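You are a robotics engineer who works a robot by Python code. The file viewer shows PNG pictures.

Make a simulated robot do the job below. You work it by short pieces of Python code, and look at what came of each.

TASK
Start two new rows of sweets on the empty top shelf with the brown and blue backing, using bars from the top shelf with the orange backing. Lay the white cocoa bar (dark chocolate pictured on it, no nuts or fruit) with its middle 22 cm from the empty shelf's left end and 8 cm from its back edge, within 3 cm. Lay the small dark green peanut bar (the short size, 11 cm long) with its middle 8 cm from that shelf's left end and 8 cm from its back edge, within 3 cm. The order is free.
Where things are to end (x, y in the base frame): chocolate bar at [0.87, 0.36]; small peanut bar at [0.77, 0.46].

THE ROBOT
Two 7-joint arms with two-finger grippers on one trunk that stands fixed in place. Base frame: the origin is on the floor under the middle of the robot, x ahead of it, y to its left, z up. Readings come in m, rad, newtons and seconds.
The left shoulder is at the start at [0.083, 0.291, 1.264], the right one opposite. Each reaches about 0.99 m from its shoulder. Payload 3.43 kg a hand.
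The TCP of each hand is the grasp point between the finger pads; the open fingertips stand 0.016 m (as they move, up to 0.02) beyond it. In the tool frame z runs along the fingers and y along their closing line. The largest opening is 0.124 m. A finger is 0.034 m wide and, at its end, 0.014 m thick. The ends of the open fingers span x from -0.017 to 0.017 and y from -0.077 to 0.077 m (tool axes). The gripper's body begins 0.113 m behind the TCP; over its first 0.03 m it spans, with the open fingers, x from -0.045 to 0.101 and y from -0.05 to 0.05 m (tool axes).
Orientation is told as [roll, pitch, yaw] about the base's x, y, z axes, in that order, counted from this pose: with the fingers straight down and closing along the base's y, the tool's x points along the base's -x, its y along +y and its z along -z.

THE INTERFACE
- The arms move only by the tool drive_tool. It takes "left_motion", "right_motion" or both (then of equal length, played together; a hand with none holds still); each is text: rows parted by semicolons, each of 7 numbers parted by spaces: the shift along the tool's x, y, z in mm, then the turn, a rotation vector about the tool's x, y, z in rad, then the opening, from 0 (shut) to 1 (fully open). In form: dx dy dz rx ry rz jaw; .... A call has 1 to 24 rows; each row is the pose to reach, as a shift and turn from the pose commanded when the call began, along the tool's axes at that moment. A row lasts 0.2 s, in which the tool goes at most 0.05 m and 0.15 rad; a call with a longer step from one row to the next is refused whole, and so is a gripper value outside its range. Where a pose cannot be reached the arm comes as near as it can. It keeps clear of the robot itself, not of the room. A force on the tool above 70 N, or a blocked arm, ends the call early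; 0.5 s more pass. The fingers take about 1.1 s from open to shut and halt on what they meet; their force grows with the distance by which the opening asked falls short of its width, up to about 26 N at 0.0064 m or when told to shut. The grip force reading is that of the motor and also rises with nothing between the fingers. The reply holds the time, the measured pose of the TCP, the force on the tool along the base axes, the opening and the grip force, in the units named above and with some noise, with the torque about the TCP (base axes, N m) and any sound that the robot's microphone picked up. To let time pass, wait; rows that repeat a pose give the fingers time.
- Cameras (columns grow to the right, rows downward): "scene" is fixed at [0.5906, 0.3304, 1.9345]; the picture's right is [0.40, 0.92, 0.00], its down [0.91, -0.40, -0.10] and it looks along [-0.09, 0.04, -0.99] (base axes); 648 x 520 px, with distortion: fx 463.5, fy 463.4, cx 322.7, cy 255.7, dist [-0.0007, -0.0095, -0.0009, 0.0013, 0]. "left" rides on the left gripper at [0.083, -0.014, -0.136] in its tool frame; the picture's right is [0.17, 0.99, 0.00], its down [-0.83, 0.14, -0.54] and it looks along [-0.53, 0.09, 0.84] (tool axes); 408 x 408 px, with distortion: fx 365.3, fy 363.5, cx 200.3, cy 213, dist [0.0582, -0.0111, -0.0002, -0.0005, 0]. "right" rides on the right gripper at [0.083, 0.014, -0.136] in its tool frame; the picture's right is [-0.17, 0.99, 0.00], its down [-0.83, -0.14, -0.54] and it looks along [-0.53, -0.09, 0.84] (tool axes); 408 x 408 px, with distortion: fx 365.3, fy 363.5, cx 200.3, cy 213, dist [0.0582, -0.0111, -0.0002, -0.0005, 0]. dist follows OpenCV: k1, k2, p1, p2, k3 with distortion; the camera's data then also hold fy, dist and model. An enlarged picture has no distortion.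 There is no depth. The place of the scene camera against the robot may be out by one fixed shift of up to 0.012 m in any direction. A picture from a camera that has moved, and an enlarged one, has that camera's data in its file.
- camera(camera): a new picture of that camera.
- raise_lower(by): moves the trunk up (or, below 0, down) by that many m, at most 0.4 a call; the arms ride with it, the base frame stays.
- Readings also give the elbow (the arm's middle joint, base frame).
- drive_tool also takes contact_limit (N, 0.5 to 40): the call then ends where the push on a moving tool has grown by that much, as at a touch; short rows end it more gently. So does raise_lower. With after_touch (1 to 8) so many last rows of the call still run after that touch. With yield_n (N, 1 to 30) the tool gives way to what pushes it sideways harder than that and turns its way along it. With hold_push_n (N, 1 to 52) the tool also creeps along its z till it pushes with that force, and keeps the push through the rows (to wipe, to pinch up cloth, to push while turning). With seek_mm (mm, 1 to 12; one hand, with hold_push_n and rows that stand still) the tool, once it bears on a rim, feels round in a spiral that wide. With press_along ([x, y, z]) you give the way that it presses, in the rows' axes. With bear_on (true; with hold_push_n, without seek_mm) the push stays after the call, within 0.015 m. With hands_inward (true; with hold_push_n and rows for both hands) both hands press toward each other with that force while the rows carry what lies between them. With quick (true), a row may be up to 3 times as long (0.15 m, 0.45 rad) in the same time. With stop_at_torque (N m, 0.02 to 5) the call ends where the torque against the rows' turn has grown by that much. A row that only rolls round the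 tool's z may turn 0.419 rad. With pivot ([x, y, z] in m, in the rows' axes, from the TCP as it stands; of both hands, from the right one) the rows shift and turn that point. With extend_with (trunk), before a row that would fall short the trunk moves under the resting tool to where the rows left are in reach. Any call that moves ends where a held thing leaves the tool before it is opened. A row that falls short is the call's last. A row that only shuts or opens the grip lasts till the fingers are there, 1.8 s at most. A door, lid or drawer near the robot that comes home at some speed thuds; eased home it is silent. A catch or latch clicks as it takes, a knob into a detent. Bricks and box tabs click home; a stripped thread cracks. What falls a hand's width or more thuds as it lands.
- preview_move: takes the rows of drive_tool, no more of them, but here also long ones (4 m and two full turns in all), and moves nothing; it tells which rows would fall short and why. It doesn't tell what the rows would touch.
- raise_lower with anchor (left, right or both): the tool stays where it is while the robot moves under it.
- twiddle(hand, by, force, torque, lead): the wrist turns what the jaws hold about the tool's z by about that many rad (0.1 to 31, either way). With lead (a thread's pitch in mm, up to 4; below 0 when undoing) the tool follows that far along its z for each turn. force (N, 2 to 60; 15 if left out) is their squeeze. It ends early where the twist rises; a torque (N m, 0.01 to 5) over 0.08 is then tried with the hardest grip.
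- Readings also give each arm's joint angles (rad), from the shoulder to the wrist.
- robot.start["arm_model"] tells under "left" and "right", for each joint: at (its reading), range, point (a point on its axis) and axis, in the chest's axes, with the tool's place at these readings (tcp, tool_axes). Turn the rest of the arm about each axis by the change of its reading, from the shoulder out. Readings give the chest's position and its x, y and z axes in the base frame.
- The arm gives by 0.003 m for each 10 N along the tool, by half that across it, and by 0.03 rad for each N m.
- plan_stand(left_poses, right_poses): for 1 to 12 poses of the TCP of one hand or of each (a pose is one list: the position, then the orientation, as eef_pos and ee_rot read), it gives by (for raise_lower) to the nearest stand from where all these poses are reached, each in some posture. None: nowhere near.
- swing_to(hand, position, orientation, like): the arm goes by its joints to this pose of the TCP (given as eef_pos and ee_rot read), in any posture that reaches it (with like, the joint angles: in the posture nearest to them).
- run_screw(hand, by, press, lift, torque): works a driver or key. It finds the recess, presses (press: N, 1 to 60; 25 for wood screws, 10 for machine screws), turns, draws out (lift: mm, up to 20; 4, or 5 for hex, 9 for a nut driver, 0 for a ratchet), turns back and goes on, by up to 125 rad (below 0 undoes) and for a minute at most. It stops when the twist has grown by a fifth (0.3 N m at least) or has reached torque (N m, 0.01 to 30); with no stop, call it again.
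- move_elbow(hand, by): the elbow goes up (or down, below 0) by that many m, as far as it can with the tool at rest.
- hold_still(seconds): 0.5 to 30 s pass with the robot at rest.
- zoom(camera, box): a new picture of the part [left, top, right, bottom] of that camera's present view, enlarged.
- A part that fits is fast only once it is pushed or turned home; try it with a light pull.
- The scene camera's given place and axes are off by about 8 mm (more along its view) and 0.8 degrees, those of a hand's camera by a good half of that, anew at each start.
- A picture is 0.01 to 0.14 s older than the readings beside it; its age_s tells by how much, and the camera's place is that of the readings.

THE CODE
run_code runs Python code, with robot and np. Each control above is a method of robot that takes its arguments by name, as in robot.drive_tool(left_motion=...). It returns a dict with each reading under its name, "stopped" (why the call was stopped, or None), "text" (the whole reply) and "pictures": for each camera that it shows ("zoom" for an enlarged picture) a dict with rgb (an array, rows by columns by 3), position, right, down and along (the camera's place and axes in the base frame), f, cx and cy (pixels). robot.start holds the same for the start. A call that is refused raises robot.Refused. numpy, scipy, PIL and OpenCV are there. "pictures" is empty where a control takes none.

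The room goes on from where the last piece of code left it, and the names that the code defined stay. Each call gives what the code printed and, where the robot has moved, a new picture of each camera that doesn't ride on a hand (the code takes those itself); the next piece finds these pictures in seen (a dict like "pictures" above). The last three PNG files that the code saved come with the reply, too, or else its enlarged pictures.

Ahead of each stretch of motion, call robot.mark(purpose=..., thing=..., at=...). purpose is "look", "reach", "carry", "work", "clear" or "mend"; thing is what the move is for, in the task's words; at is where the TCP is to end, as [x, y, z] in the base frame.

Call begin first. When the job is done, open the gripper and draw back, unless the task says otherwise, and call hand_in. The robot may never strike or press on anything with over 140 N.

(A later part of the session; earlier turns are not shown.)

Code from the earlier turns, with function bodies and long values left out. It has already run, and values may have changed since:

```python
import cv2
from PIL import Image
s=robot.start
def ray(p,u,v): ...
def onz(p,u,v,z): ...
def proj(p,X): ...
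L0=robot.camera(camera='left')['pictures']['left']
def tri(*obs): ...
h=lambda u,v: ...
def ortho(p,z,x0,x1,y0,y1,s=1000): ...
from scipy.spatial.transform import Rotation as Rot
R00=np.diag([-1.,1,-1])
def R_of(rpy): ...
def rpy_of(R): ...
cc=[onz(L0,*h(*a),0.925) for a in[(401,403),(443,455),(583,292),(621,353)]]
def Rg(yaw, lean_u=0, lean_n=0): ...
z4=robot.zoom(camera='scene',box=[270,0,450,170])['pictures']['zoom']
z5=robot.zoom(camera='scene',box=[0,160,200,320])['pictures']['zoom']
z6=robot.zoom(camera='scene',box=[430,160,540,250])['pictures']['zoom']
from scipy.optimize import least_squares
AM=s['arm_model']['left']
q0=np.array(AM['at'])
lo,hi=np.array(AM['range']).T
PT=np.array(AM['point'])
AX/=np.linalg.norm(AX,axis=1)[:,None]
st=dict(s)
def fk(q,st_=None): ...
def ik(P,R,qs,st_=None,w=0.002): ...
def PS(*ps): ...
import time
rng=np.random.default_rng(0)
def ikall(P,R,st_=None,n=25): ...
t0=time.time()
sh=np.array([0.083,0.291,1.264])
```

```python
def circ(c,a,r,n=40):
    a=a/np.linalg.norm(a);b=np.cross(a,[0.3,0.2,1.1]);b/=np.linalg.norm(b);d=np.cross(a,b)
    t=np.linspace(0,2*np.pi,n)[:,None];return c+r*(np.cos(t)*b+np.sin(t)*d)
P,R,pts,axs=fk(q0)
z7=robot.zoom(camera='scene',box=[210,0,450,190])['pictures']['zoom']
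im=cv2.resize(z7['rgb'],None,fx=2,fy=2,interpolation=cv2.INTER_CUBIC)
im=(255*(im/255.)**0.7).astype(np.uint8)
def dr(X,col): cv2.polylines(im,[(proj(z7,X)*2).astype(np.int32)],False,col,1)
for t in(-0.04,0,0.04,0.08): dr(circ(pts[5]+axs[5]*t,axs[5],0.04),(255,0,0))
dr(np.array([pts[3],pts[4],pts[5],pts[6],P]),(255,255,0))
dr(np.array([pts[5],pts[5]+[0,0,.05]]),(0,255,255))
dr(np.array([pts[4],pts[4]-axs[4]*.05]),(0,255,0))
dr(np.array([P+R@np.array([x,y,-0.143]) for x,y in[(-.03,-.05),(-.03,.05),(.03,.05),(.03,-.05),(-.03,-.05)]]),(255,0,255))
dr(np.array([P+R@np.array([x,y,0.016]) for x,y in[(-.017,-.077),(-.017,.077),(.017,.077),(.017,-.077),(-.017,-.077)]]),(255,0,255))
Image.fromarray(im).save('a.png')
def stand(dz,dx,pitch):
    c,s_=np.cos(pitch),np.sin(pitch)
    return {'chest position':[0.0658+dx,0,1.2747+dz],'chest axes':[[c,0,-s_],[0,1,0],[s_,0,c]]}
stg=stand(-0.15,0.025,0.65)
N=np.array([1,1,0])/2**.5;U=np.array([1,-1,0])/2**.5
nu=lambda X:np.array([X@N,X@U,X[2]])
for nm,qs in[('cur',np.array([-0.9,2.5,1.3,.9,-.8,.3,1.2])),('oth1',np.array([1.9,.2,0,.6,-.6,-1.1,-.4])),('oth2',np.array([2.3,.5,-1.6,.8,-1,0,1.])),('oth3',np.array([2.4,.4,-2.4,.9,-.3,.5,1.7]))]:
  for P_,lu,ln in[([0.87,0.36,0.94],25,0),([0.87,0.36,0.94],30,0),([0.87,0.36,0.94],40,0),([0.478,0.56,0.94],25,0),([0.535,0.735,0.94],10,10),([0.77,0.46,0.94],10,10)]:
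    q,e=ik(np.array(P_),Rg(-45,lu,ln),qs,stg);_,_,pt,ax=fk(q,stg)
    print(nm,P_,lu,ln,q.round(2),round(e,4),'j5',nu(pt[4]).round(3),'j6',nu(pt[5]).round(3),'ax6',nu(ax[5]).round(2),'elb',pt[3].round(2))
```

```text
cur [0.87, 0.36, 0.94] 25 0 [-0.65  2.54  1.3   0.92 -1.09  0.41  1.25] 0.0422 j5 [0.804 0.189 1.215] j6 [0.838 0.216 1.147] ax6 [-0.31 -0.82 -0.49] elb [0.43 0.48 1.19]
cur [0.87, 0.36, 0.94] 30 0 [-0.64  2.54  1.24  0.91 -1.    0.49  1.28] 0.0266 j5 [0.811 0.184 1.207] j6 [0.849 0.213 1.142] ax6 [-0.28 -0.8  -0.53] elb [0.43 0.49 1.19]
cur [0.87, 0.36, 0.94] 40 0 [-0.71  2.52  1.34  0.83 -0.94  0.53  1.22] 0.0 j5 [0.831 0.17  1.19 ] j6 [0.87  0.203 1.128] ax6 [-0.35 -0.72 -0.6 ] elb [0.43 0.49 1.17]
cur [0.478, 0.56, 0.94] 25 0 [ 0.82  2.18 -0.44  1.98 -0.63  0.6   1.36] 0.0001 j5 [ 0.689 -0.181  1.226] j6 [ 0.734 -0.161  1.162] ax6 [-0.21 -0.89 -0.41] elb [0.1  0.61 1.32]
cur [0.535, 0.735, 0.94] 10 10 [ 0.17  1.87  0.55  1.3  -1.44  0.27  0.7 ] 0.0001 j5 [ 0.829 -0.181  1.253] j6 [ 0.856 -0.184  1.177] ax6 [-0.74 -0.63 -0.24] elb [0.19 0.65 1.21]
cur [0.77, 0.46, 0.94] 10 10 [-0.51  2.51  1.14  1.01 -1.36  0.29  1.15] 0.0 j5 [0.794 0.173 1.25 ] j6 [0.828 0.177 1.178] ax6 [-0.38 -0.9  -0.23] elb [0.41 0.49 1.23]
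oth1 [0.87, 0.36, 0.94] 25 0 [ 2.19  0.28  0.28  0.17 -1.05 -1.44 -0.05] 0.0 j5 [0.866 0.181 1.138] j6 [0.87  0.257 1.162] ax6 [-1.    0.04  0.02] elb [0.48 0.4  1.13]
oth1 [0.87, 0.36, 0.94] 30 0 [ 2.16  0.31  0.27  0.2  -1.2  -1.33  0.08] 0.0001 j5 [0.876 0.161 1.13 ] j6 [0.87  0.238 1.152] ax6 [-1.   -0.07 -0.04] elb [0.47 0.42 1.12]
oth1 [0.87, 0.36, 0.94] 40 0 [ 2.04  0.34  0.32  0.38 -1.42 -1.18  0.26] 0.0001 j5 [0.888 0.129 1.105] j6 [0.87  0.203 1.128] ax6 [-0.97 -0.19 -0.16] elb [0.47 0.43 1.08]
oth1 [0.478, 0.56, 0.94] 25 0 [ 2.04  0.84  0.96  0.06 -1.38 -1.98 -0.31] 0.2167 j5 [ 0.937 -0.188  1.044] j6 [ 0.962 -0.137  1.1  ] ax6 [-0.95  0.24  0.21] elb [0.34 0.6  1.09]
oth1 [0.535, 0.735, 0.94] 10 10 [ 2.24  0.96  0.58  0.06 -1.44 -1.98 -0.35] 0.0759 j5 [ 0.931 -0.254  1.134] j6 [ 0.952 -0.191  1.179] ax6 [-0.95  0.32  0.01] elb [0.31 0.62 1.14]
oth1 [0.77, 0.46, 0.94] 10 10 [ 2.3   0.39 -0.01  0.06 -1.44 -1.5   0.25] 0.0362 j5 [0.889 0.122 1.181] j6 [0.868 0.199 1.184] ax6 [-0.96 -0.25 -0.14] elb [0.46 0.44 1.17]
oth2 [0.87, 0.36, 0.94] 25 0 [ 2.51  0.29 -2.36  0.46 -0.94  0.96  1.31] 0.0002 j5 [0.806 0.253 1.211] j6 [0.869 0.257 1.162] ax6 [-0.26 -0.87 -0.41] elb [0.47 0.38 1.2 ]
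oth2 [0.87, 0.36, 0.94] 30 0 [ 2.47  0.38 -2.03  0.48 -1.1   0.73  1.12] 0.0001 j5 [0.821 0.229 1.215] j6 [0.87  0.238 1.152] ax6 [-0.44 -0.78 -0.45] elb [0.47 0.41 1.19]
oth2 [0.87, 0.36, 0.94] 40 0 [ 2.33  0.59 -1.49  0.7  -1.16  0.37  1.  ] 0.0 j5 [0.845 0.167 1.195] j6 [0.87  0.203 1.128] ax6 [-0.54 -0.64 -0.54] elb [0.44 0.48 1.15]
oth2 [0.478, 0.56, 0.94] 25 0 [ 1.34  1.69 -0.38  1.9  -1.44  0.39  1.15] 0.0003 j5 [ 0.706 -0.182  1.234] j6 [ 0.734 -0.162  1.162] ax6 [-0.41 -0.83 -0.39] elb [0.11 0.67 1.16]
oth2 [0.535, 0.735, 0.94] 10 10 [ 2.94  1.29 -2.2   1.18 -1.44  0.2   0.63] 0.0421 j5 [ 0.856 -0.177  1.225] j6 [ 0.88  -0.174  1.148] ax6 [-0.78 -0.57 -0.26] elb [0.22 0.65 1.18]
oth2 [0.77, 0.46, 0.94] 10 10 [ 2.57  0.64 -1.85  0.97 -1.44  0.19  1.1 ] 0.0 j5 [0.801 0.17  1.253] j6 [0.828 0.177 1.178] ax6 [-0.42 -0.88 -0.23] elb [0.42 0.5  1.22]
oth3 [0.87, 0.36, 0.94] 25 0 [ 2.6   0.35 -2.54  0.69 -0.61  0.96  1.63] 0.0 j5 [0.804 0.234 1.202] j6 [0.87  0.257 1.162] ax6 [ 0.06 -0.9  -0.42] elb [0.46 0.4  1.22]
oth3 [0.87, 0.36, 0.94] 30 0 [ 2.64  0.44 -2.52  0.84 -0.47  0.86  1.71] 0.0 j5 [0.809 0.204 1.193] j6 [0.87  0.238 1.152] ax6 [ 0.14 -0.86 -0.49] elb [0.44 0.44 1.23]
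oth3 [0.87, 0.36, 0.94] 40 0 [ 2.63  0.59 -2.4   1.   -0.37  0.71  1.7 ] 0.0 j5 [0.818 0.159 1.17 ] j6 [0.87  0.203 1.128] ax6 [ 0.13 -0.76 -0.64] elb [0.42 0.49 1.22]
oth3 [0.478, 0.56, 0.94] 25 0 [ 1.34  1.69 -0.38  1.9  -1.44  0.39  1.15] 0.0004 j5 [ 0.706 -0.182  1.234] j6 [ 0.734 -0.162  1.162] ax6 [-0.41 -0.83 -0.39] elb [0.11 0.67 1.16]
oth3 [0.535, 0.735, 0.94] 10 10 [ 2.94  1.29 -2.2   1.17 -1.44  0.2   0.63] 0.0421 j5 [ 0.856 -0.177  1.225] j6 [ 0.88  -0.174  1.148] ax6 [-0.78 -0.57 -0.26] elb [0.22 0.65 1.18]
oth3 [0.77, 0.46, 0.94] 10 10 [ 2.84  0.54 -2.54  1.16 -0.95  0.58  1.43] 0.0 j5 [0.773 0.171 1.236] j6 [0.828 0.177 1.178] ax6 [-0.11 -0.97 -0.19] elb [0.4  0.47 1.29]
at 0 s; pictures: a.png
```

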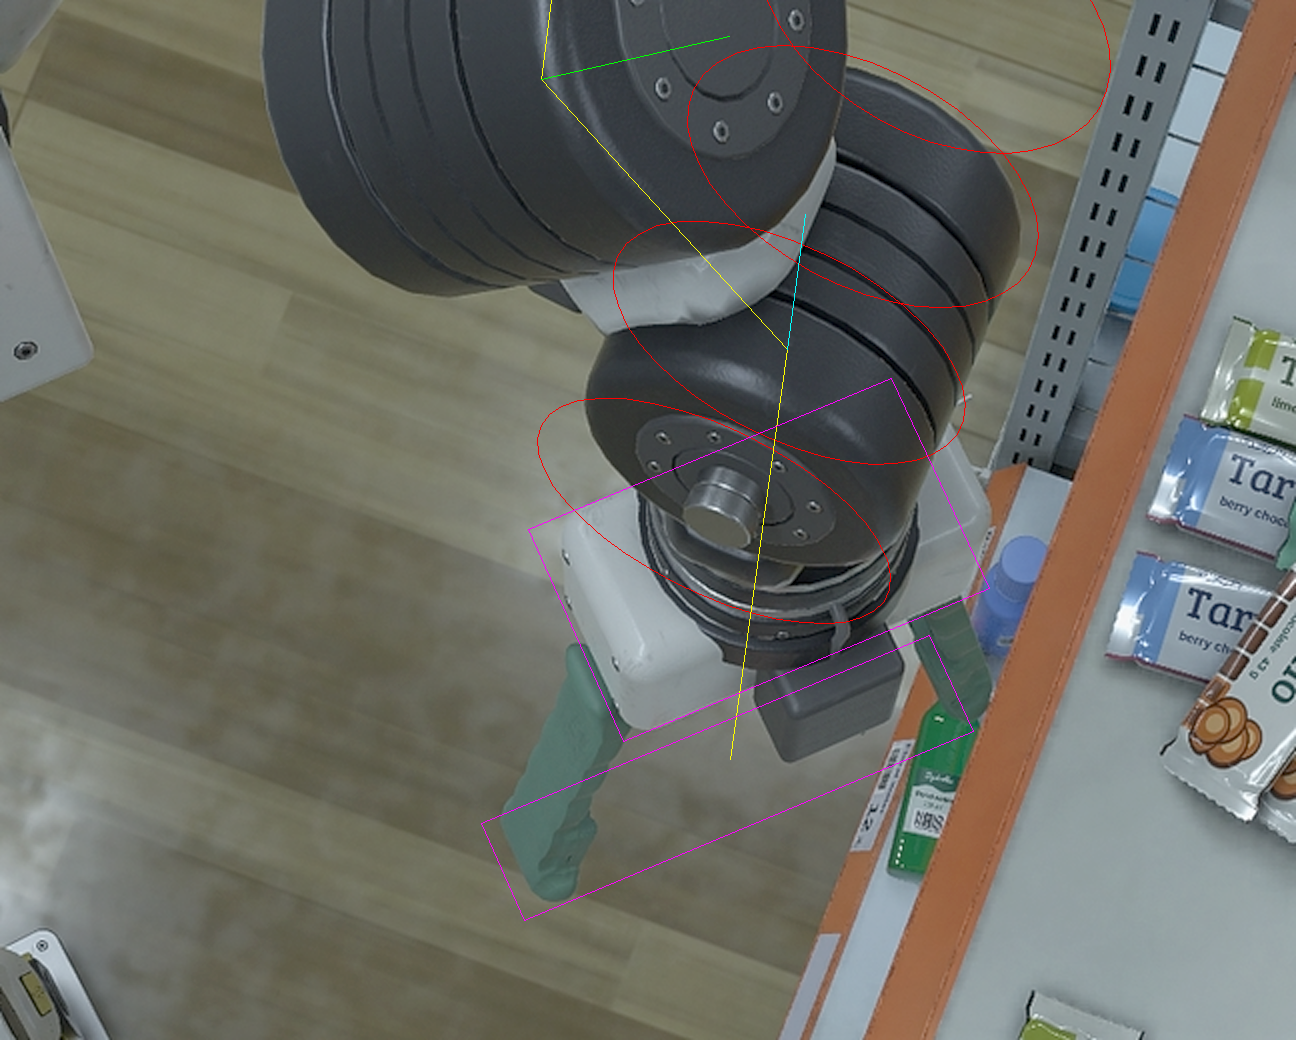

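```python
for z in(1.364,1.264,1.164,1.064,0.964,0.864,0.764):
    a,b=0.9,1.25
    for i in range(7):
        m=(a+b)/2;t=PS(([m,0.35,z],Rg(0,89,0)))
        if 'None' in t:b=m
        else:a=m;tt=t
    print(z,round(a,3),tt)
cmdP=np.array(s['left_eef_pos']);cmdR=R_of(s['left_ee_rot'])
def rows(poses):
    out=[]
    for P,R,j in poses:
        d=cmdR.T@(np.array(P)-cmdP)*1000;rv=Rot.from_matrix(cmdR.T@R).as_rotvec()
        out.append('%.2f %.2f %.2f %.4f %.4f %.4f %.4f'%(*d,*rv,j))
    return '; '.join(out)
for lu in(25,30,35,40,45):
    R=Rg(-45,lu,0)
    print(lu,robot.preview_move(left_motion=rows([([0.478,0.56,0.94],R,1),([0.478,0.56,1.0],R,1),([0.85,0.36,1.0],R,1),([0.87,0.36,0.94],R,1)]))['text'])
# pile height
zp=robot.zoom(camera='left',box=[320,80,408,200])['pictures']['zoom'];Image.fromarray(zp['rgb']).resize((816,816),Image.LANCZOS).save('a.png')
zq=robot.zoom(camera='scene',box=[410,90,520,180])['pictures']['zoom'];Image.fromarray(zq['rgb']).save('b.png')
```

```text
1.364 1.02 by: 0.0
1.264 1.039 by: -0.2
1.164 1.067 by: -0.3
1.064 1.094 by: -0.4
0.964 1.116 by: -0.4
0.864 1.124 by: -0.4
0.764 1.119 by: -0.4
25 every row is in reach
30 every row is in reach
35 every row is in reach
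40 every row is in reach
45 every row is in reach
at 0 s; pictures: scene, a.png, b.png
```

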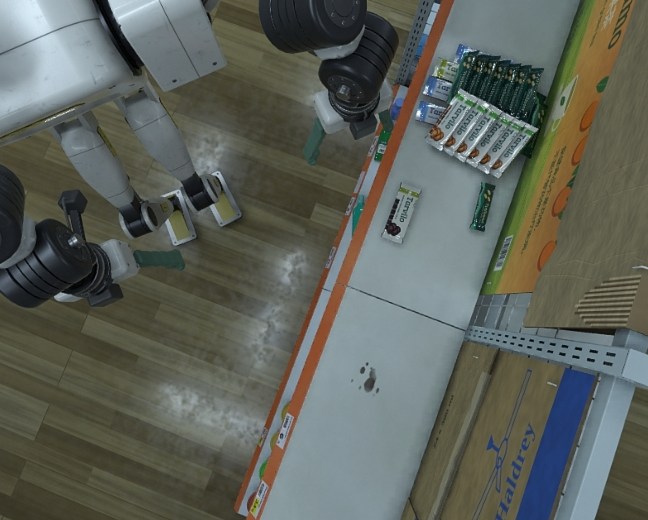

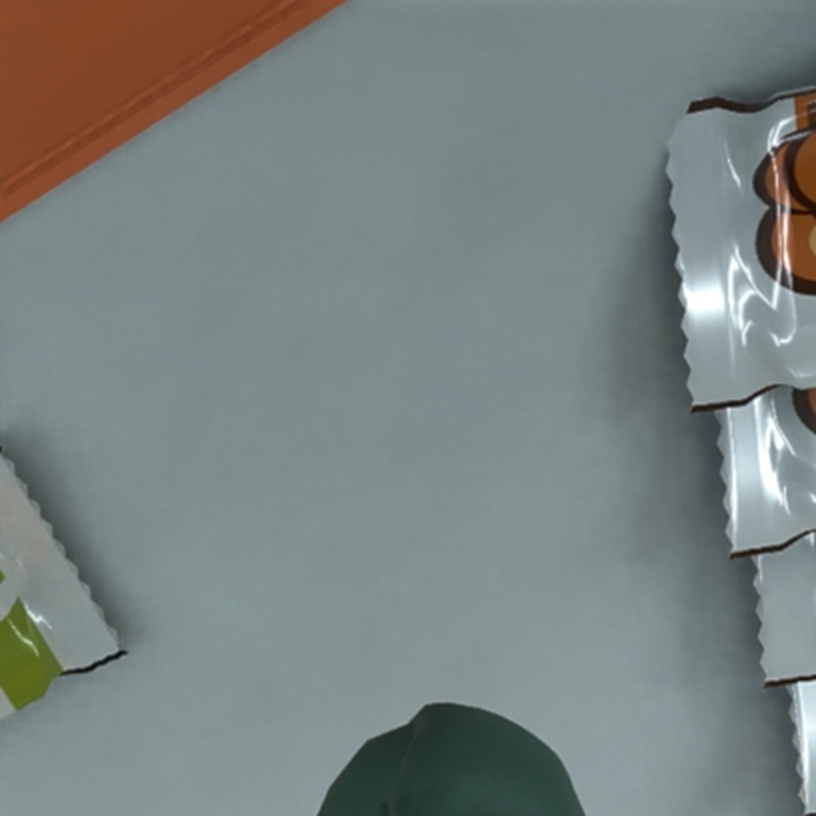

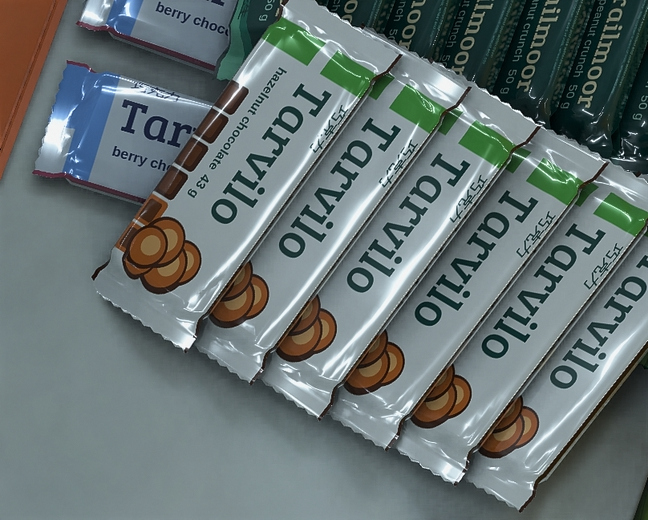

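```python
for a,b in[((690,108),(92,278)),((692,410),(185,351)),((731,557),(250,383)),((765,685),(318,418))]:
    X,e=tri((zp,*h(*a)),(zq,*b));print(X,nu(X),e)
for lu in(0,5,10,15,20,25):
    R=Rg(-45,lu,0)
    print(lu,robot.preview_move(left_motion=rows([([0.478,0.56,0.94],R,1),([0.478,0.56,1.0],R,1),([0.85,0.36,1.0],R,1),([0.87,0.36,0.94],R,1)]))['text'])
for dz in(0.1,0.15,0.2,0.25,0.3,0.35):
    sg=stand(-dz,0.25*dz,0.517+dz*1.2)
    for lu in(25,30,35):
        q,e=ik(np.array([0.865,0.365,0.94]),Rg(-45,lu,0),np.array([-0.9,2.5,1.3,.9,-.8,.3,1.2]),sg)
        q2,e2=ik(np.array([0.478,0.56,0.94]),Rg(-45,lu,0),q0,sg)
        q3,e3=ik(np.array([0.535,0.735,0.94]),Rg(-40,15,10),q0,sg)
        print(dz,lu,q.round(2),round(e,4),'|',q2.round(2),round(e2,4),'|',q3.round(2),round(e3,4))
```

```text
[0.3432 0.6866 0.9181] [ 0.7281 -0.2429  0.9181] [0.0034, 0.0034]
[0.3871 0.7024 0.9307] [ 0.7704 -0.2229  0.9307] [0.0039, 0.0039]
[0.4094 0.7183 0.9347] [ 0.7974 -0.2184  0.9347] [0.0041, 0.0041]
[0.4321 0.7369 0.9327] [ 0.8266 -0.2155  0.9327] [0.0044, 0.0044]
0 left hand would fall short: row 3, 4 (row 3: joint 2, 5 at its end (1 is at the shoulder); short by 0.178 m and 0.0 rad; no clear posture reaches the last pose from here; it does with the tool turned by [0.0, -0.524, 0.0] rad about the base axes; with extend_with the robot looks for a place from which the rows are in reach)
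5 left hand would fall short: row 3, 4 (row 3: joint 2, 5 at its end (1 is at the shoulder); short by 0.151 m and 0.0 rad; the last pose is in reach with the trunk moved by -0.25 m; with extend_with the robot looks for a place from which the rows are in reach)
10 left hand would fall short: row 3, 4 (row 3: joint 2 at its end (1 is at the shoulder); short by 0.127 m and 0.0 rad; the last pose is in reach with the trunk moved by -0.15 m; with extend_with the robot looks for a place from which the rows are in reach)
15 left hand would fall short: row 3, 4 (row 3: joint 2 at its end (1 is at the shoulder); short by 0.103 m and 0.0 rad; the last pose is in reach with the trunk moved by -0.05 m; with extend_with the robot looks for a place from which the rows are in reach)
20 left hand would fall short: row 3, 4 (row 3: joint 2 at its end (1 is at the shoulder); short by 0.078 m and 0.0 rad; the last pose is in reach with the trunk moved by -0.05 m; with extend_with the robot looks for a place from which the rows are in reach)
25 every row is in reach
0.1 25 [-0.74  2.54  1.3   0.91 -1.05  0.39  1.23] 0.0338 | [ 0.83  2.03 -0.46  1.98 -0.73  0.48  1.28] 0.0 | [ 0.39  2.11 -0.28  1.5  -0.67  0.54  1.12] 0.0
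0.1 30 [-0.73  2.54  1.24  0.89 -0.95  0.47  1.27] 0.0186 | [ 0.9   2.04 -0.59  1.98 -0.6   0.51  1.28] 0.0 | [ 0.39  2.11 -0.28  1.5  -0.67  0.54  1.12] 0.0
0.1 35 [-0.73  2.54  1.17  0.87 -0.84  0.55  1.31] 0.0039 | [ 0.96  2.05 -0.71  1.98 -0.46  0.54  1.27] 0.0 | [ 0.39  2.11 -0.28  1.5  -0.67  0.54  1.12] 0.0
0.15 25 [-0.59  2.54  1.29  0.92 -1.13  0.42  1.24] 0.0304 | [ 0.99  2.09 -0.45  1.99 -0.8   0.57  1.3 ] 0.0 | [ 0.55  2.17 -0.33  1.52 -0.72  0.61  1.11] 0.0
0.15 30 [-0.58  2.54  1.22  0.91 -1.02  0.51  1.27] 0.0148 | [ 1.07  2.11 -0.57  2.   -0.68  0.6   1.3 ] 0.0 | [ 0.55  2.17 -0.33  1.52 -0.72  0.61  1.11] 0.0
0.15 35 [-0.62  2.54  1.3   0.84 -1.03  0.52  1.21] 0.0 | [ 1.13  2.12 -0.69  2.   -0.55  0.63  1.3 ] 0.0 | [ 0.55  2.17 -0.33  1.52 -0.72  0.61  1.11] 0.0
0.2 25 [-0.44  2.54  1.28  0.93 -1.2   0.46  1.24] 0.03 | [ 1.12  2.15 -0.4   1.98 -0.88  0.68  1.3 ] 0.0 | [ 0.68  2.25 -0.36  1.51 -0.76  0.7   1.1 ] 0.0
0.2 30 [-0.43  2.54  1.21  0.92 -1.1   0.54  1.28] 0.014 | [ 1.2   2.16 -0.52  1.99 -0.77  0.7   1.3 ] 0.0 | [ 0.68  2.25 -0.36  1.51 -0.76  0.7   1.1 ] 0.0
0.2 35 [-0.48  2.53  1.32  0.85 -1.12  0.53  1.2 ] 0.0 | [ 1.27  2.17 -0.64  1.99 -0.65  0.72  1.31] 0.0 | [ 0.68  2.25 -0.36  1.51 -0.76  0.7   1.1 ] 0.0
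0.25 25 [-0.3   2.54  1.28  0.94 -1.27  0.48  1.24] 0.0327 | [ 1.22  2.21 -0.33  1.95 -0.97  0.78  1.28] 0.0 | [ 0.79  2.33 -0.38  1.48 -0.77  0.81  1.09] 0.0
0.25 30 [-0.28  2.54  1.2   0.93 -1.16  0.58  1.28] 0.0164 | [ 1.31  2.2  -0.44  1.96 -0.87  0.8   1.3 ] 0.0 | [ 0.79  2.33 -0.38  1.48 -0.77  0.81  1.09] 0.0
0.25 35 [-0.29  2.54  1.19  0.89 -1.11  0.63  1.28] 0.0003 | [ 1.39  2.2  -0.55  1.97 -0.76  0.82  1.31] 0.0 | [ 0.79  2.33 -0.38  1.48 -0.77  0.81  1.09] 0.0
0.3 25 [-0.16  2.54  1.28  0.94 -1.33  0.51  1.24] 0.0382 | [ 1.29  2.28 -0.27  1.89 -1.03  0.9   1.25] 0.0 | [ 0.86  2.42 -0.42  1.43 -0.76  0.93  1.08] 0.0
0.3 30 [-0.13  2.54  1.19  0.94 -1.23  0.61  1.28] 0.0217 | [ 1.38  2.25 -0.35  1.9  -0.97  0.91  1.27] 0.0 | [ 0.86  2.42 -0.42  1.43 -0.76  0.93  1.08] 0.0
0.3 35 [-0.11  2.54  1.1   0.93 -1.1   0.7   1.33] 0.0052 | [ 1.47  2.24 -0.45  1.92 -0.88  0.92  1.29] 0.0 | [ 0.86  2.42 -0.42  1.43 -0.76  0.93  1.08] 0.0
0.35 25 [-0.02  2.54  1.28  0.94 -1.39  0.53  1.24] 0.0465 | [ 1.33  2.38 -0.24  1.82 -1.06  1.03  1.21] 0.0 | [ 0.92  2.52 -0.48  1.37 -0.71  1.08  1.08] 0.0
0.35 30 [ 0.01  2.54  1.19  0.94 -1.28  0.63  1.28] 0.0298 | [ 1.42  2.33 -0.29  1.83 -1.02  1.03  1.23] 0.0 | [ 0.92  2.52 -0.48  1.37 -0.71  1.08  1.08] 0.0
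0.35 35 [ 0.03  2.54  1.08  0.94 -1.15  0.73  1.34] 0.013 | [ 1.51  2.29 -0.35  1.84 -0.97  1.03  1.26] 0.0 | [ 0.92  2.52 -0.48  1.37 -0.71  1.08  1.08] 0.0
at 0 s; pictures: scene
```

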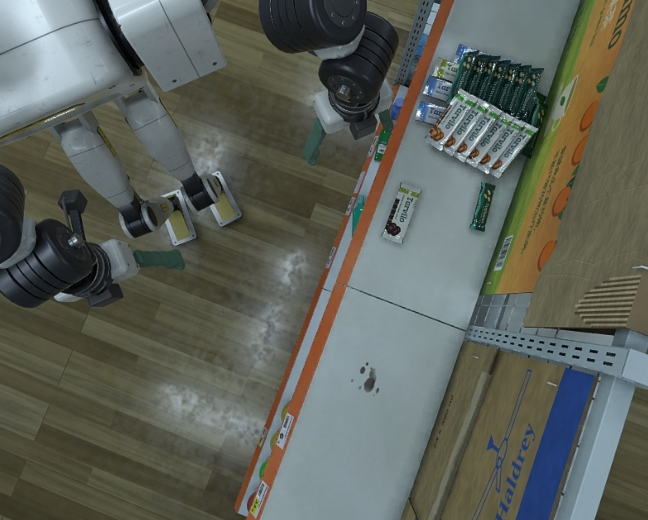

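```python
def show(r):
    global st
    st=r
    print('stopped',r['stopped'],'t',r['t'],'pos',r['left_eef_pos'],'rot',r['left_ee_rot'],'F',r['left_ft_force'],'T',r['left_wrist_torque'],'open',r['left_opening'],'grip',r['left_finger_force'])
    print('  q',r['left_joint angles'],'elbow',r['left_elbow'],'chest',r.get('chest position'))
    for k in r:
        if 'sound' in k or 'heard' in k: print(k,r[k])
robot.mark(purpose='reach',thing='white cocoa bar',at=[0.474,0.563,0.943])
r=robot.raise_lower(by=-0.15);print(r['text']);show(r)
cmdP=np.array(r['left_eef_pos']);cmdR=R_of(r['left_ee_rot'])
for lu in(30,33,36,39):
    q,e=ik(np.array([0.865,0.365,0.94]),Rg(-45,lu,0),np.array([-0.9,2.5,1.3,.9,-.8,.3,1.2]));print(lu,q.round(2),round(e,4))
    R=Rg(-45,lu,0)
    print(lu,robot.preview_move(left_motion=rows([([0.478,0.56,0.94],R,1),([0.478,0.56,1.0],R,1),([0.85,0.36,1.0],R,1),([0.87,0.36,0.94],R,1)]))['text'])
L1=robot.camera(camera='left')['pictures']['left']
Image.fromarray(L1['rgb']).resize((816,816),Image.LANCZOS).save('a.png')
```

```text
t: 2.4
left_eef_pos: [0.3548, 0.4717, 1.0385]
left_ee_rot: [0.0, 0.003, -0.003]
left_ft_force: [-0.2, -0.1, -0.8]
left_wrist_torque: [-0.02, -0.01, -0.04]
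left_opening: 0.124
left_finger_force: 0.0
left_joint angles: [0.855, 2.232, 0.192, 2.323, -1.361, 0.747, 2.398]
left_elbow: [0.0892, 0.5894, 1.3627]
right_eef_pos: [0.4287, 0.0682, 1.0466]
right_ee_rot: [-0.003, -0.004, 0.002]
right_ft_force: [0.2, 0.0, 0.3]
right_wrist_torque: [-0.03, 0.0, -0.01]
right_opening: 0.1239
right_finger_force: 0.0
right_joint angles: [2.892, -0.105, -1.529, 1.662, -1.463, 0.661, -2.899]
right_elbow: [0.4057, -0.2169, 1.3593]
trunk travel left (down, up): [-0.271, 0.32]
chest position: [0.0921, 0.0003, 1.1331]
chest axes: [[0.7988, 0.0001, -0.6017], [0.0, 1.0, 0.0001], [0.6017, -0.0001, 0.7988]]
stopped None t 2.4 pos [0.3548, 0.4717, 1.0385] rot [0.0, 0.003, -0.003] F [-0.2, -0.1, -0.8] T [-0.02, -0.01, -0.04] open 0.124 grip 0.0
  q [0.855, 2.232, 0.192, 2.323, -1.361, 0.747, 2.398] elbow [0.0892, 0.5894, 1.3627] chest [0.0921, 0.0003, 1.1331]
30 [-0.65  2.54  1.22  0.9  -0.99  0.5   1.28] 0.021
30 left hand would fall short: row 3, 4 (row 3: joint 2 at its end (1 is at the shoulder); short by 0.028 m and 0.0 rad; another posture of the arm reaches the last pose; with extend_with the robot looks for a place from which the rows are in reach)
33 [-0.65  2.54  1.18  0.89 -0.93  0.55  1.3 ] 0.0119
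33 left hand would fall short: row 3, 4 (row 3: joint 2 at its end (1 is at the shoulder); short by 0.012 m and 0.0 rad; another posture of the arm reaches the last pose; with extend_with the robot looks for a place from which the rows are in reach)
36 [-0.65  2.54  1.15  0.88 -0.86  0.59  1.33] 0.0028
36 left hand would fall short: row 4 (row 4: joint 2 at its end (1 is at the shoulder); short by 0.018 m and 0.0 rad; another posture of the arm reaches the last pose; with extend_with the robot looks for a place from which the rows are in reach)
39 [-0.72  2.5   1.34  0.85 -0.95  0.52  1.22] 0.0
39 every row is in reach
at 2 s; pictures: scene, a.png
```

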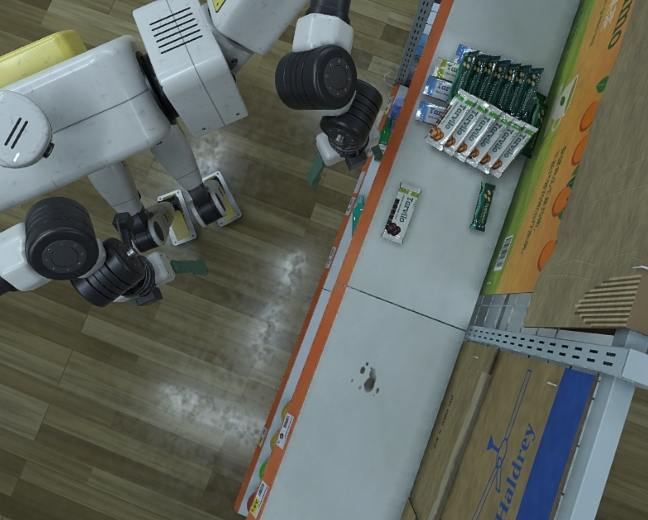

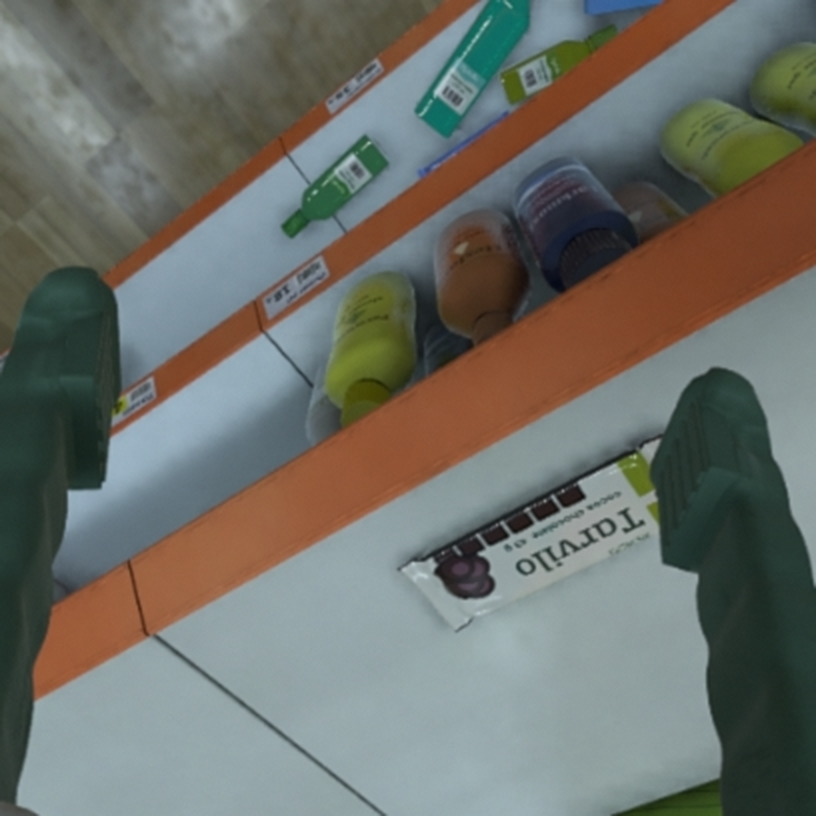

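```python
print(tri((L0,*h(401,403)),(L1,*h(398,570))),tri((L0,*h(443,455)),(L1,*h(455,631))),tri((L0,*h(217,459)),(L1,*h(153,635))))
from scipy.spatial.transform import Slerp
cmdJ=1.0
def path(way,R1,j1,step=0.04,rstep=0.12,nmin=2,rfrac=1.0,P0=None,R0=None,j0=None):
    # Bezier through control points, eased in and out
    P0=cmdP if P0 is None else P0;R0=cmdR if R0 is None else R0;j0=cmdJ if j0 is None else j0
    C=np.array([P0]+[np.array(w,float) for w in way])
    def bz(t):
        c=C.copy()
        while len(c)>1:c=c[:-1]*(1-t)+c[1:]*t
        return c[0]
    T=np.linspace(0,1,200);X=np.array([bz(t) for t in T]);S=np.r_[0,np.cumsum(np.linalg.norm(np.diff(X,axis=0),axis=1))]
    ang=Rot.from_matrix(R0.T@R1).magnitude();sl=Slerp([0,1],Rot.from_matrix([R0,R1]))
    n=int(max(nmin,np.ceil(1.25*S[-1]/step),np.ceil(1.25*ang/rstep/rfrac)))
    out=[]
    for i in range(1,n+1):
        t=i/n;e=0.5*t+0.5*(3*t*t-2*t**3);f=min(1,e/rfrac)
        out.append((bz(np.interp(e*S[-1],S,T)) if S[-1]>1e-9 else P0,sl(f).as_matrix(),j0+(j1-j0)*f))
    return out
def go(poses,**kw):
    global cmdP,cmdR,cmdJ
    r=robot.drive_tool(left_motion=rows(poses),**kw);show(r)
    if r['stopped'] is None: cmdP,cmdR,cmdJ=np.array(poses[-1][0]),poses[-1][1],poses[-1][2]
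    else:
        print(r['text']);cmdP=np.array(r['left_eef_pos']);cmdR=R_of(r['left_ee_rot']);cmdJ=poses[-1][2]
    print('  err',np.array(r['left_eef_pos'])-poses[-1][0],Rot.from_matrix(R_of(r['left_ee_rot'])@poses[-1][1].T).as_rotvec())
    return r
def cam(fn='a.png'):
    p=robot.camera(camera='left')['pictures']['left']
    Image.fromarray(p['rgb']).resize((816,816),Image.LANCZOS).save(fn);return p
Z=np.array([0,0,1.])
Rc=Rg(-45,38,0);gc=np.array([0.4775,0.5597,0.942])-0.008*U;tc=np.array([0.87,0.36,0.942])-0.008*U
pp=path([gc+0.075*Z-0.02*N,gc+0.04*Z],Rc,0.65)
pv=robot.preview_move(left_motion=rows(pp+[(gc,Rc,.65),(gc+.05*Z,Rc,0),(tc+.05*Z,Rc,0),(tc,Rc,0)]))['text'];print(len(pp),pv)
if pv.startswith('every'):
    r=go(pp);L2=cam()
```

```text
(array([0.5006, 0.4955, 0.9336]), [0.0008, 0.0008]) (array([0.5353, 0.5288, 0.9333]), [0.0009, 0.0009]) (array([0.5653, 0.3853, 0.9293]), [0.0004, 0.0004])
11 every row is in reach
stopped None t 5.3 pos [0.4729, 0.568, 0.9794] rot [-0.001, -0.667, -0.782] F [-0.6, 0.0, -0.6] T [0.0, 0.01, -0.02] open 0.0793 grip 0.2
  q [1.36, 1.981, -0.698, 1.934, -0.864, 0.651, 1.204] elbow [0.0383, 0.6548, 1.2376] chest [0.0924, -0.0001, 1.1347]
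  err [ 0.0011  0.0026 -0.0026] [-0.0032 -0.0021  0.0028]
at 5 s; pictures: scene, a.png
```

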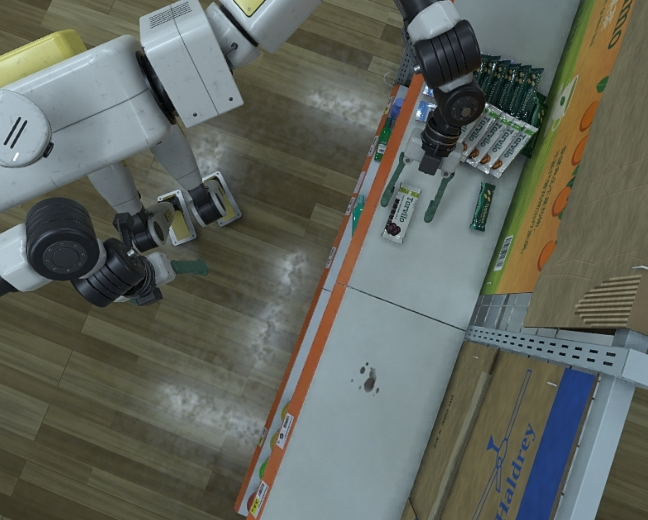

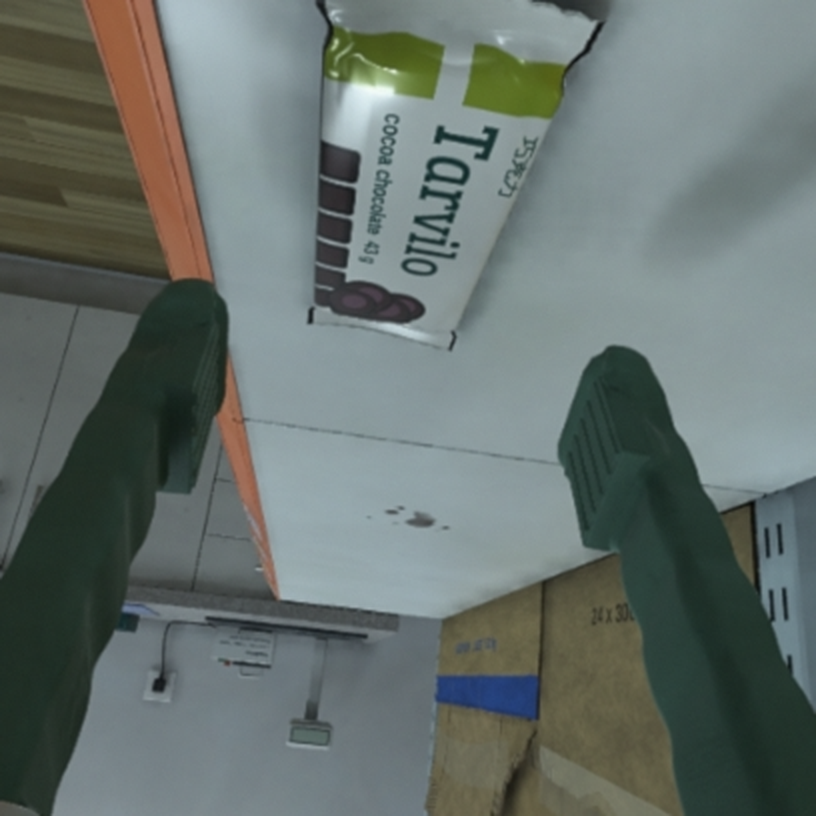

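```python
obs={'A':[(L0,*h(401,403)),(L1,*h(398,570)),(L2,*h(309,324))],
'B':[(L0,*h(443,455)),(L1,*h(455,631)),(L2,*h(451,350))],
'D':[(L0,*h(621,353)),(L2,*h(604,22))],
'sF':[(L0,*h(217,459)),(L1,*h(153,635)),(L2,*h(245,420))],
'sB':[(L0,*h(443,678)),(L2,*h(765,493))],
'spot':[(L0,*h(151,633)),(L2,*h(391,512))]}
for k,o in obs.items():
    X,e=tri(*o);print(k,X,nu(X),e)
print(nu(gc),nu(np.array(r['left_eef_pos'])))
Pm=np.array(r['left_eef_pos']);Rm=R_of(r['left_ee_rot'])
print(proj(L2,[Pm+Rm@[0,y,0.02] for y in(-.048,0,.048)])*2)
zs=robot.zoom(camera='scene',box=[365,140,485,250])['pictures']['zoom'];Image.fromarray(zs['rgb']).save('b.png')
zf=robot.zoom(camera='left',box=[250,160,380,290])['pictures']['zoom'];Image.fromarray((255*(zf['rgb']/255.)**.6).astype(np.uint8)).resize((816,816),Image.LANCZOS).save('a.png')
zf2=robot.zoom(camera='left',box=[20,130,150,260])['pictures']['zoom'];Image.fromarray((255*(zf2['rgb']/255.)**.6).astype(np.uint8)).resize((816,816),Image.LANCZOS).save('c.png')
```

```text
A [0.5048 0.4962 0.9271] [0.7079 0.0061 0.9271] [0.0009, 0.0016, 0.0011]
B [0.539  0.5298 0.9283] [0.7558 0.0065 0.9283] [0.0009, 0.0015, 0.0009]
D [0.4476 0.6213 0.9266] [ 0.7558 -0.1228  0.9266] [0.0007, 0.0007]
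sF [0.5735 0.3834 0.9204] [0.6766 0.1344 0.9204] [0.0014, 0.0016, 0.0005]
sB [0.7657 0.5756 0.9202] [0.9485 0.1344 0.9202] [0.0004, 0.0004]
spot [0.749  0.3385 0.9211] [0.769  0.2902 0.9211] [0.0002, 0.0002]
[ 0.7334 -0.0661  0.942 ] [ 0.736  -0.0672  0.9794]
[[206.737  336.3279]
 [410.0189 366.6691]
 [603.2597 394.9935]]
at 5 s; pictures: b.png, a.png, c.png
```

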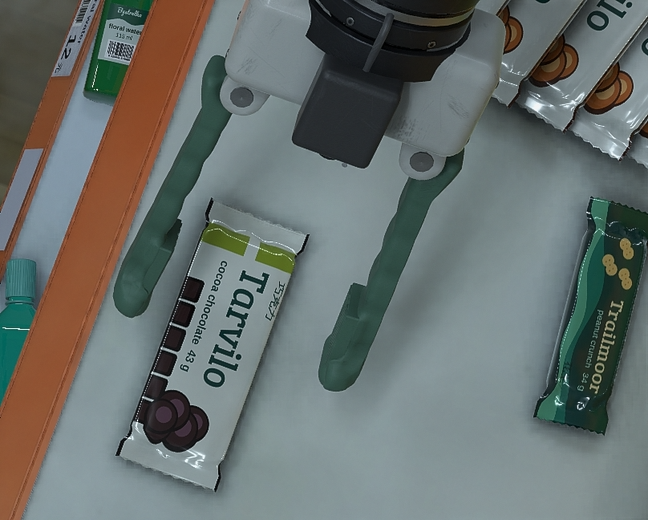

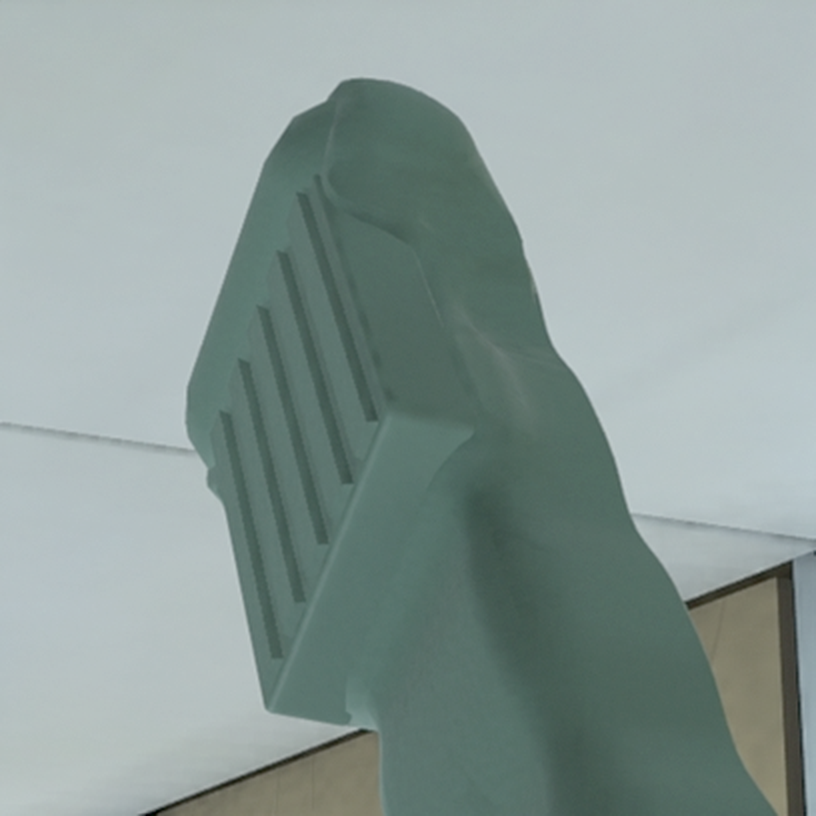

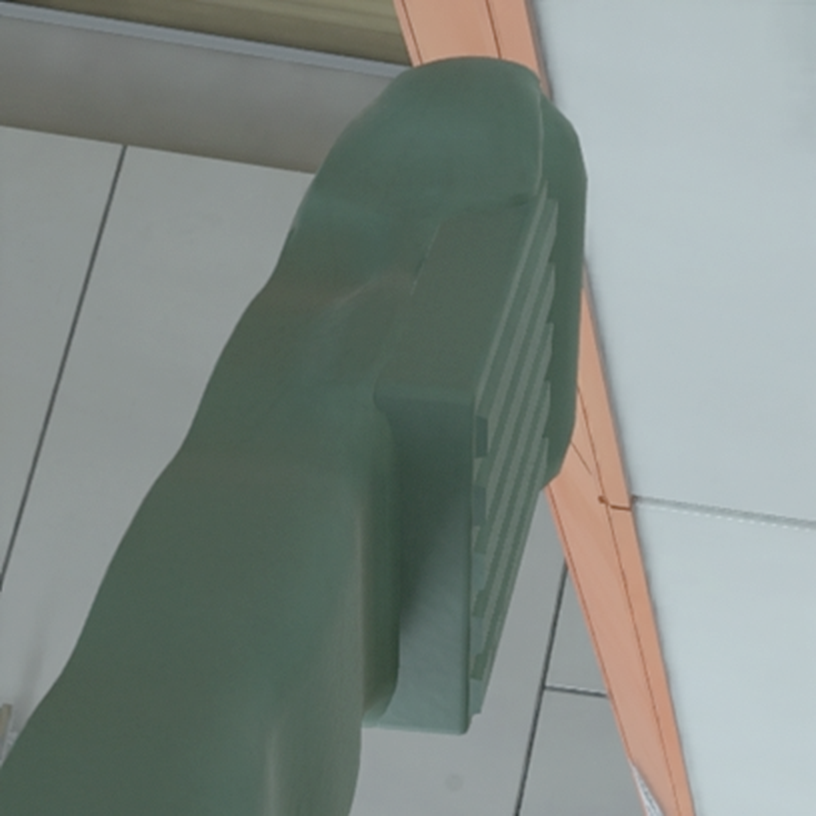

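```python
o1,r1=ray(zf,*h(385,415));o2,r2=ray(zf2,*h(475,400))
for zz in(-0.02,-0.015,-0.01):
    a=[(Rm.T@(o-Pm))+(Rm.T@d)*(zz-(Rm.T@(o-Pm))[2])/(Rm.T@d)[2] for o,d in((o1,r1),(o2,r2))];print(a)
W=lambda n,u,z:n*N+u*U+z*Z
gc=W(0.731,-0.063,0.942)
pp=[(W(0.7318,-0.064,0.970),Rc,0.58),(W(0.731,-0.063,0.958),Rc,0.54)]+[(W(0.731,-0.063,z),Rc,0.54) for z in(0.953,0.950,0.9475,0.945,0.943,0.941,0.939,0.937)]
r=go(pp,contact_limit=3)
L3=cam()
zs=robot.zoom(camera='scene',box=[365,140,485,250])['pictures']['zoom'];Image.fromarray(zs['rgb']).save('b.png')
```

```text
[array([ 0.0092,  0.0388, -0.02  ]), array([ 0.0101, -0.042 , -0.02  ])]
[array([ 0.0061,  0.0412, -0.015 ]), array([ 0.0071, -0.0431, -0.015 ])]
[array([ 0.003 ,  0.0436, -0.01  ]), array([ 0.004 , -0.0442, -0.01  ])]
stopped stopped in row 9 (left hand): the force on the tool changed by as much as was asked; the commanded pose now lies on the row's line, as far along as the tool got t 8.2 pos [0.4739, 0.5625, 0.9423] rot [-0.001, -0.664, -0.782] F [0.1, 1.6, 0.2] T [-0.04, 0.05, 0.02] open 0.0666 grip 0.1
  q [1.377, 1.96, -0.81, 1.962, -0.789, 0.588, 1.194] elbow [0.0394, 0.6573, 1.2309] chest [0.0923, -0.0002, 1.1347]
t: 8.2
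left_eef_pos: [0.4739, 0.5625, 0.9423]
left_ee_rot: [-0.001, -0.664, -0.782]
left_ft_force: [0.1, 1.6, 0.2]
left_wrist_torque: [-0.04, 0.05, 0.02]
left_opening: 0.0666
left_finger_force: 0.1
left_joint angles: [1.377, 1.96, -0.81, 1.962, -0.789, 0.588, 1.194]
left_elbow: [0.0394, 0.6573, 1.2309]
right_eef_pos: [0.4287, 0.0676, 1.0451]
right_ee_rot: [-0.004, -0.001, -0.001]
right_ft_force: [0.4, -0.6, -0.5]
right_wrist_torque: [-0.01, 0.01, -0.02]
right_opening: 0.1239
right_finger_force: 0.2
right_joint angles: [2.887, -0.103, -1.531, 1.663, -1.461, 0.658, -2.896]
right_elbow: [0.4057, -0.2169, 1.3593]
left joints allow a turn about the tool's z of: [4.538, -1.92]
trunk travel left (down, up): [-0.272, 0.319]
chest position: [0.0923, -0.0002, 1.1347]
chest axes: [[0.7993, 0.0001, -0.6009], [0.0, 1.0, 0.0001], [0.6009, -0.0001, 0.7993]]
stopped in row 9 (left hand): the force on the tool changed by as much as was asked; the commanded pose now lies on the row's line, as far along as the tool got
  err [0.0016 0.0011 0.0053] [-0.0011  0.      0.0028]
at 8 s; pictures: scene, a.png, b.png
```

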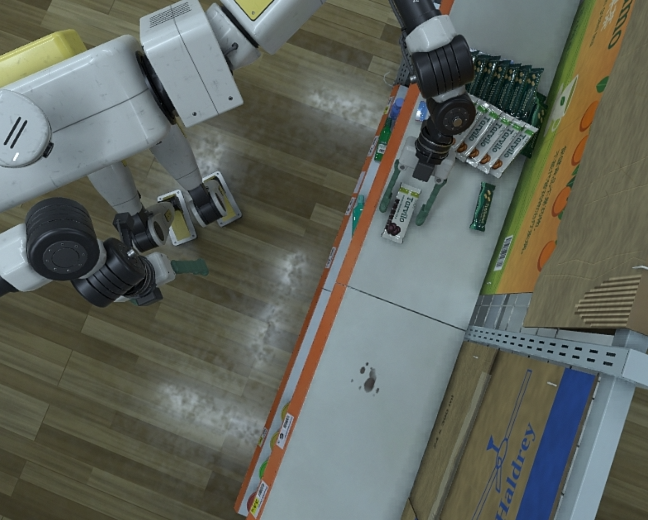

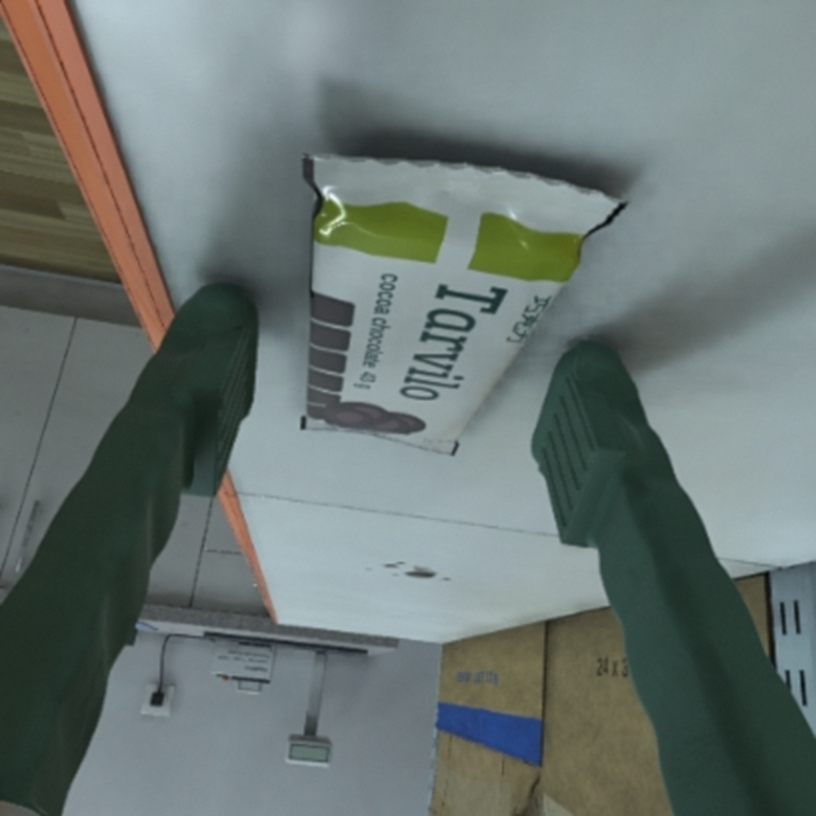

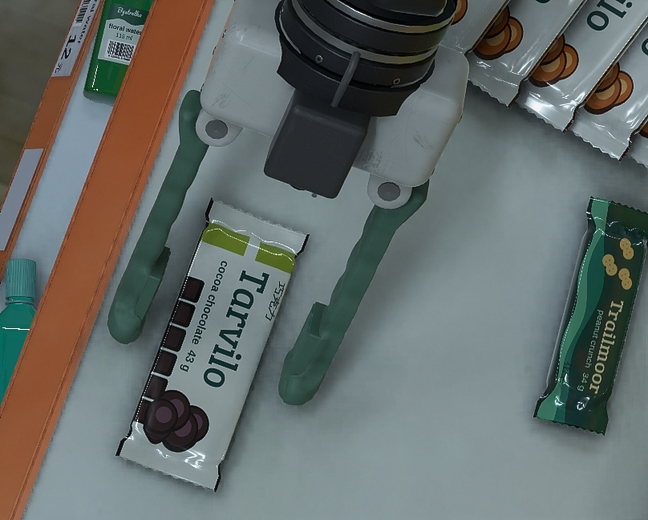

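```python
cmdP=W(0.731,-0.063,0.9423);cmdR=Rc
g=cmdP+0.0007*Z
r=go([(g,Rc,0.42),(g,Rc,0.31),(g,Rc,0.31)])
L4=cam()
```

```text
stopped None t 9.9 pos [0.4735, 0.5622, 0.943] rot [-0.001, -0.664, -0.782] F [-0.1, -1.0, -1.1] T [-0.03, 0.02, 0.01] open 0.0458 grip 25.3
  q [1.374, 1.958, -0.806, 1.958, -0.792, 0.588, 1.192] elbow [0.0415, 0.6551, 1.2319] chest [0.0924, -0.0001, 1.1347]
  err [ 0.0012  0.0008 -0.    ] [-0.0011  0.      0.0028]
at 10 s; pictures: scene, a.png
```

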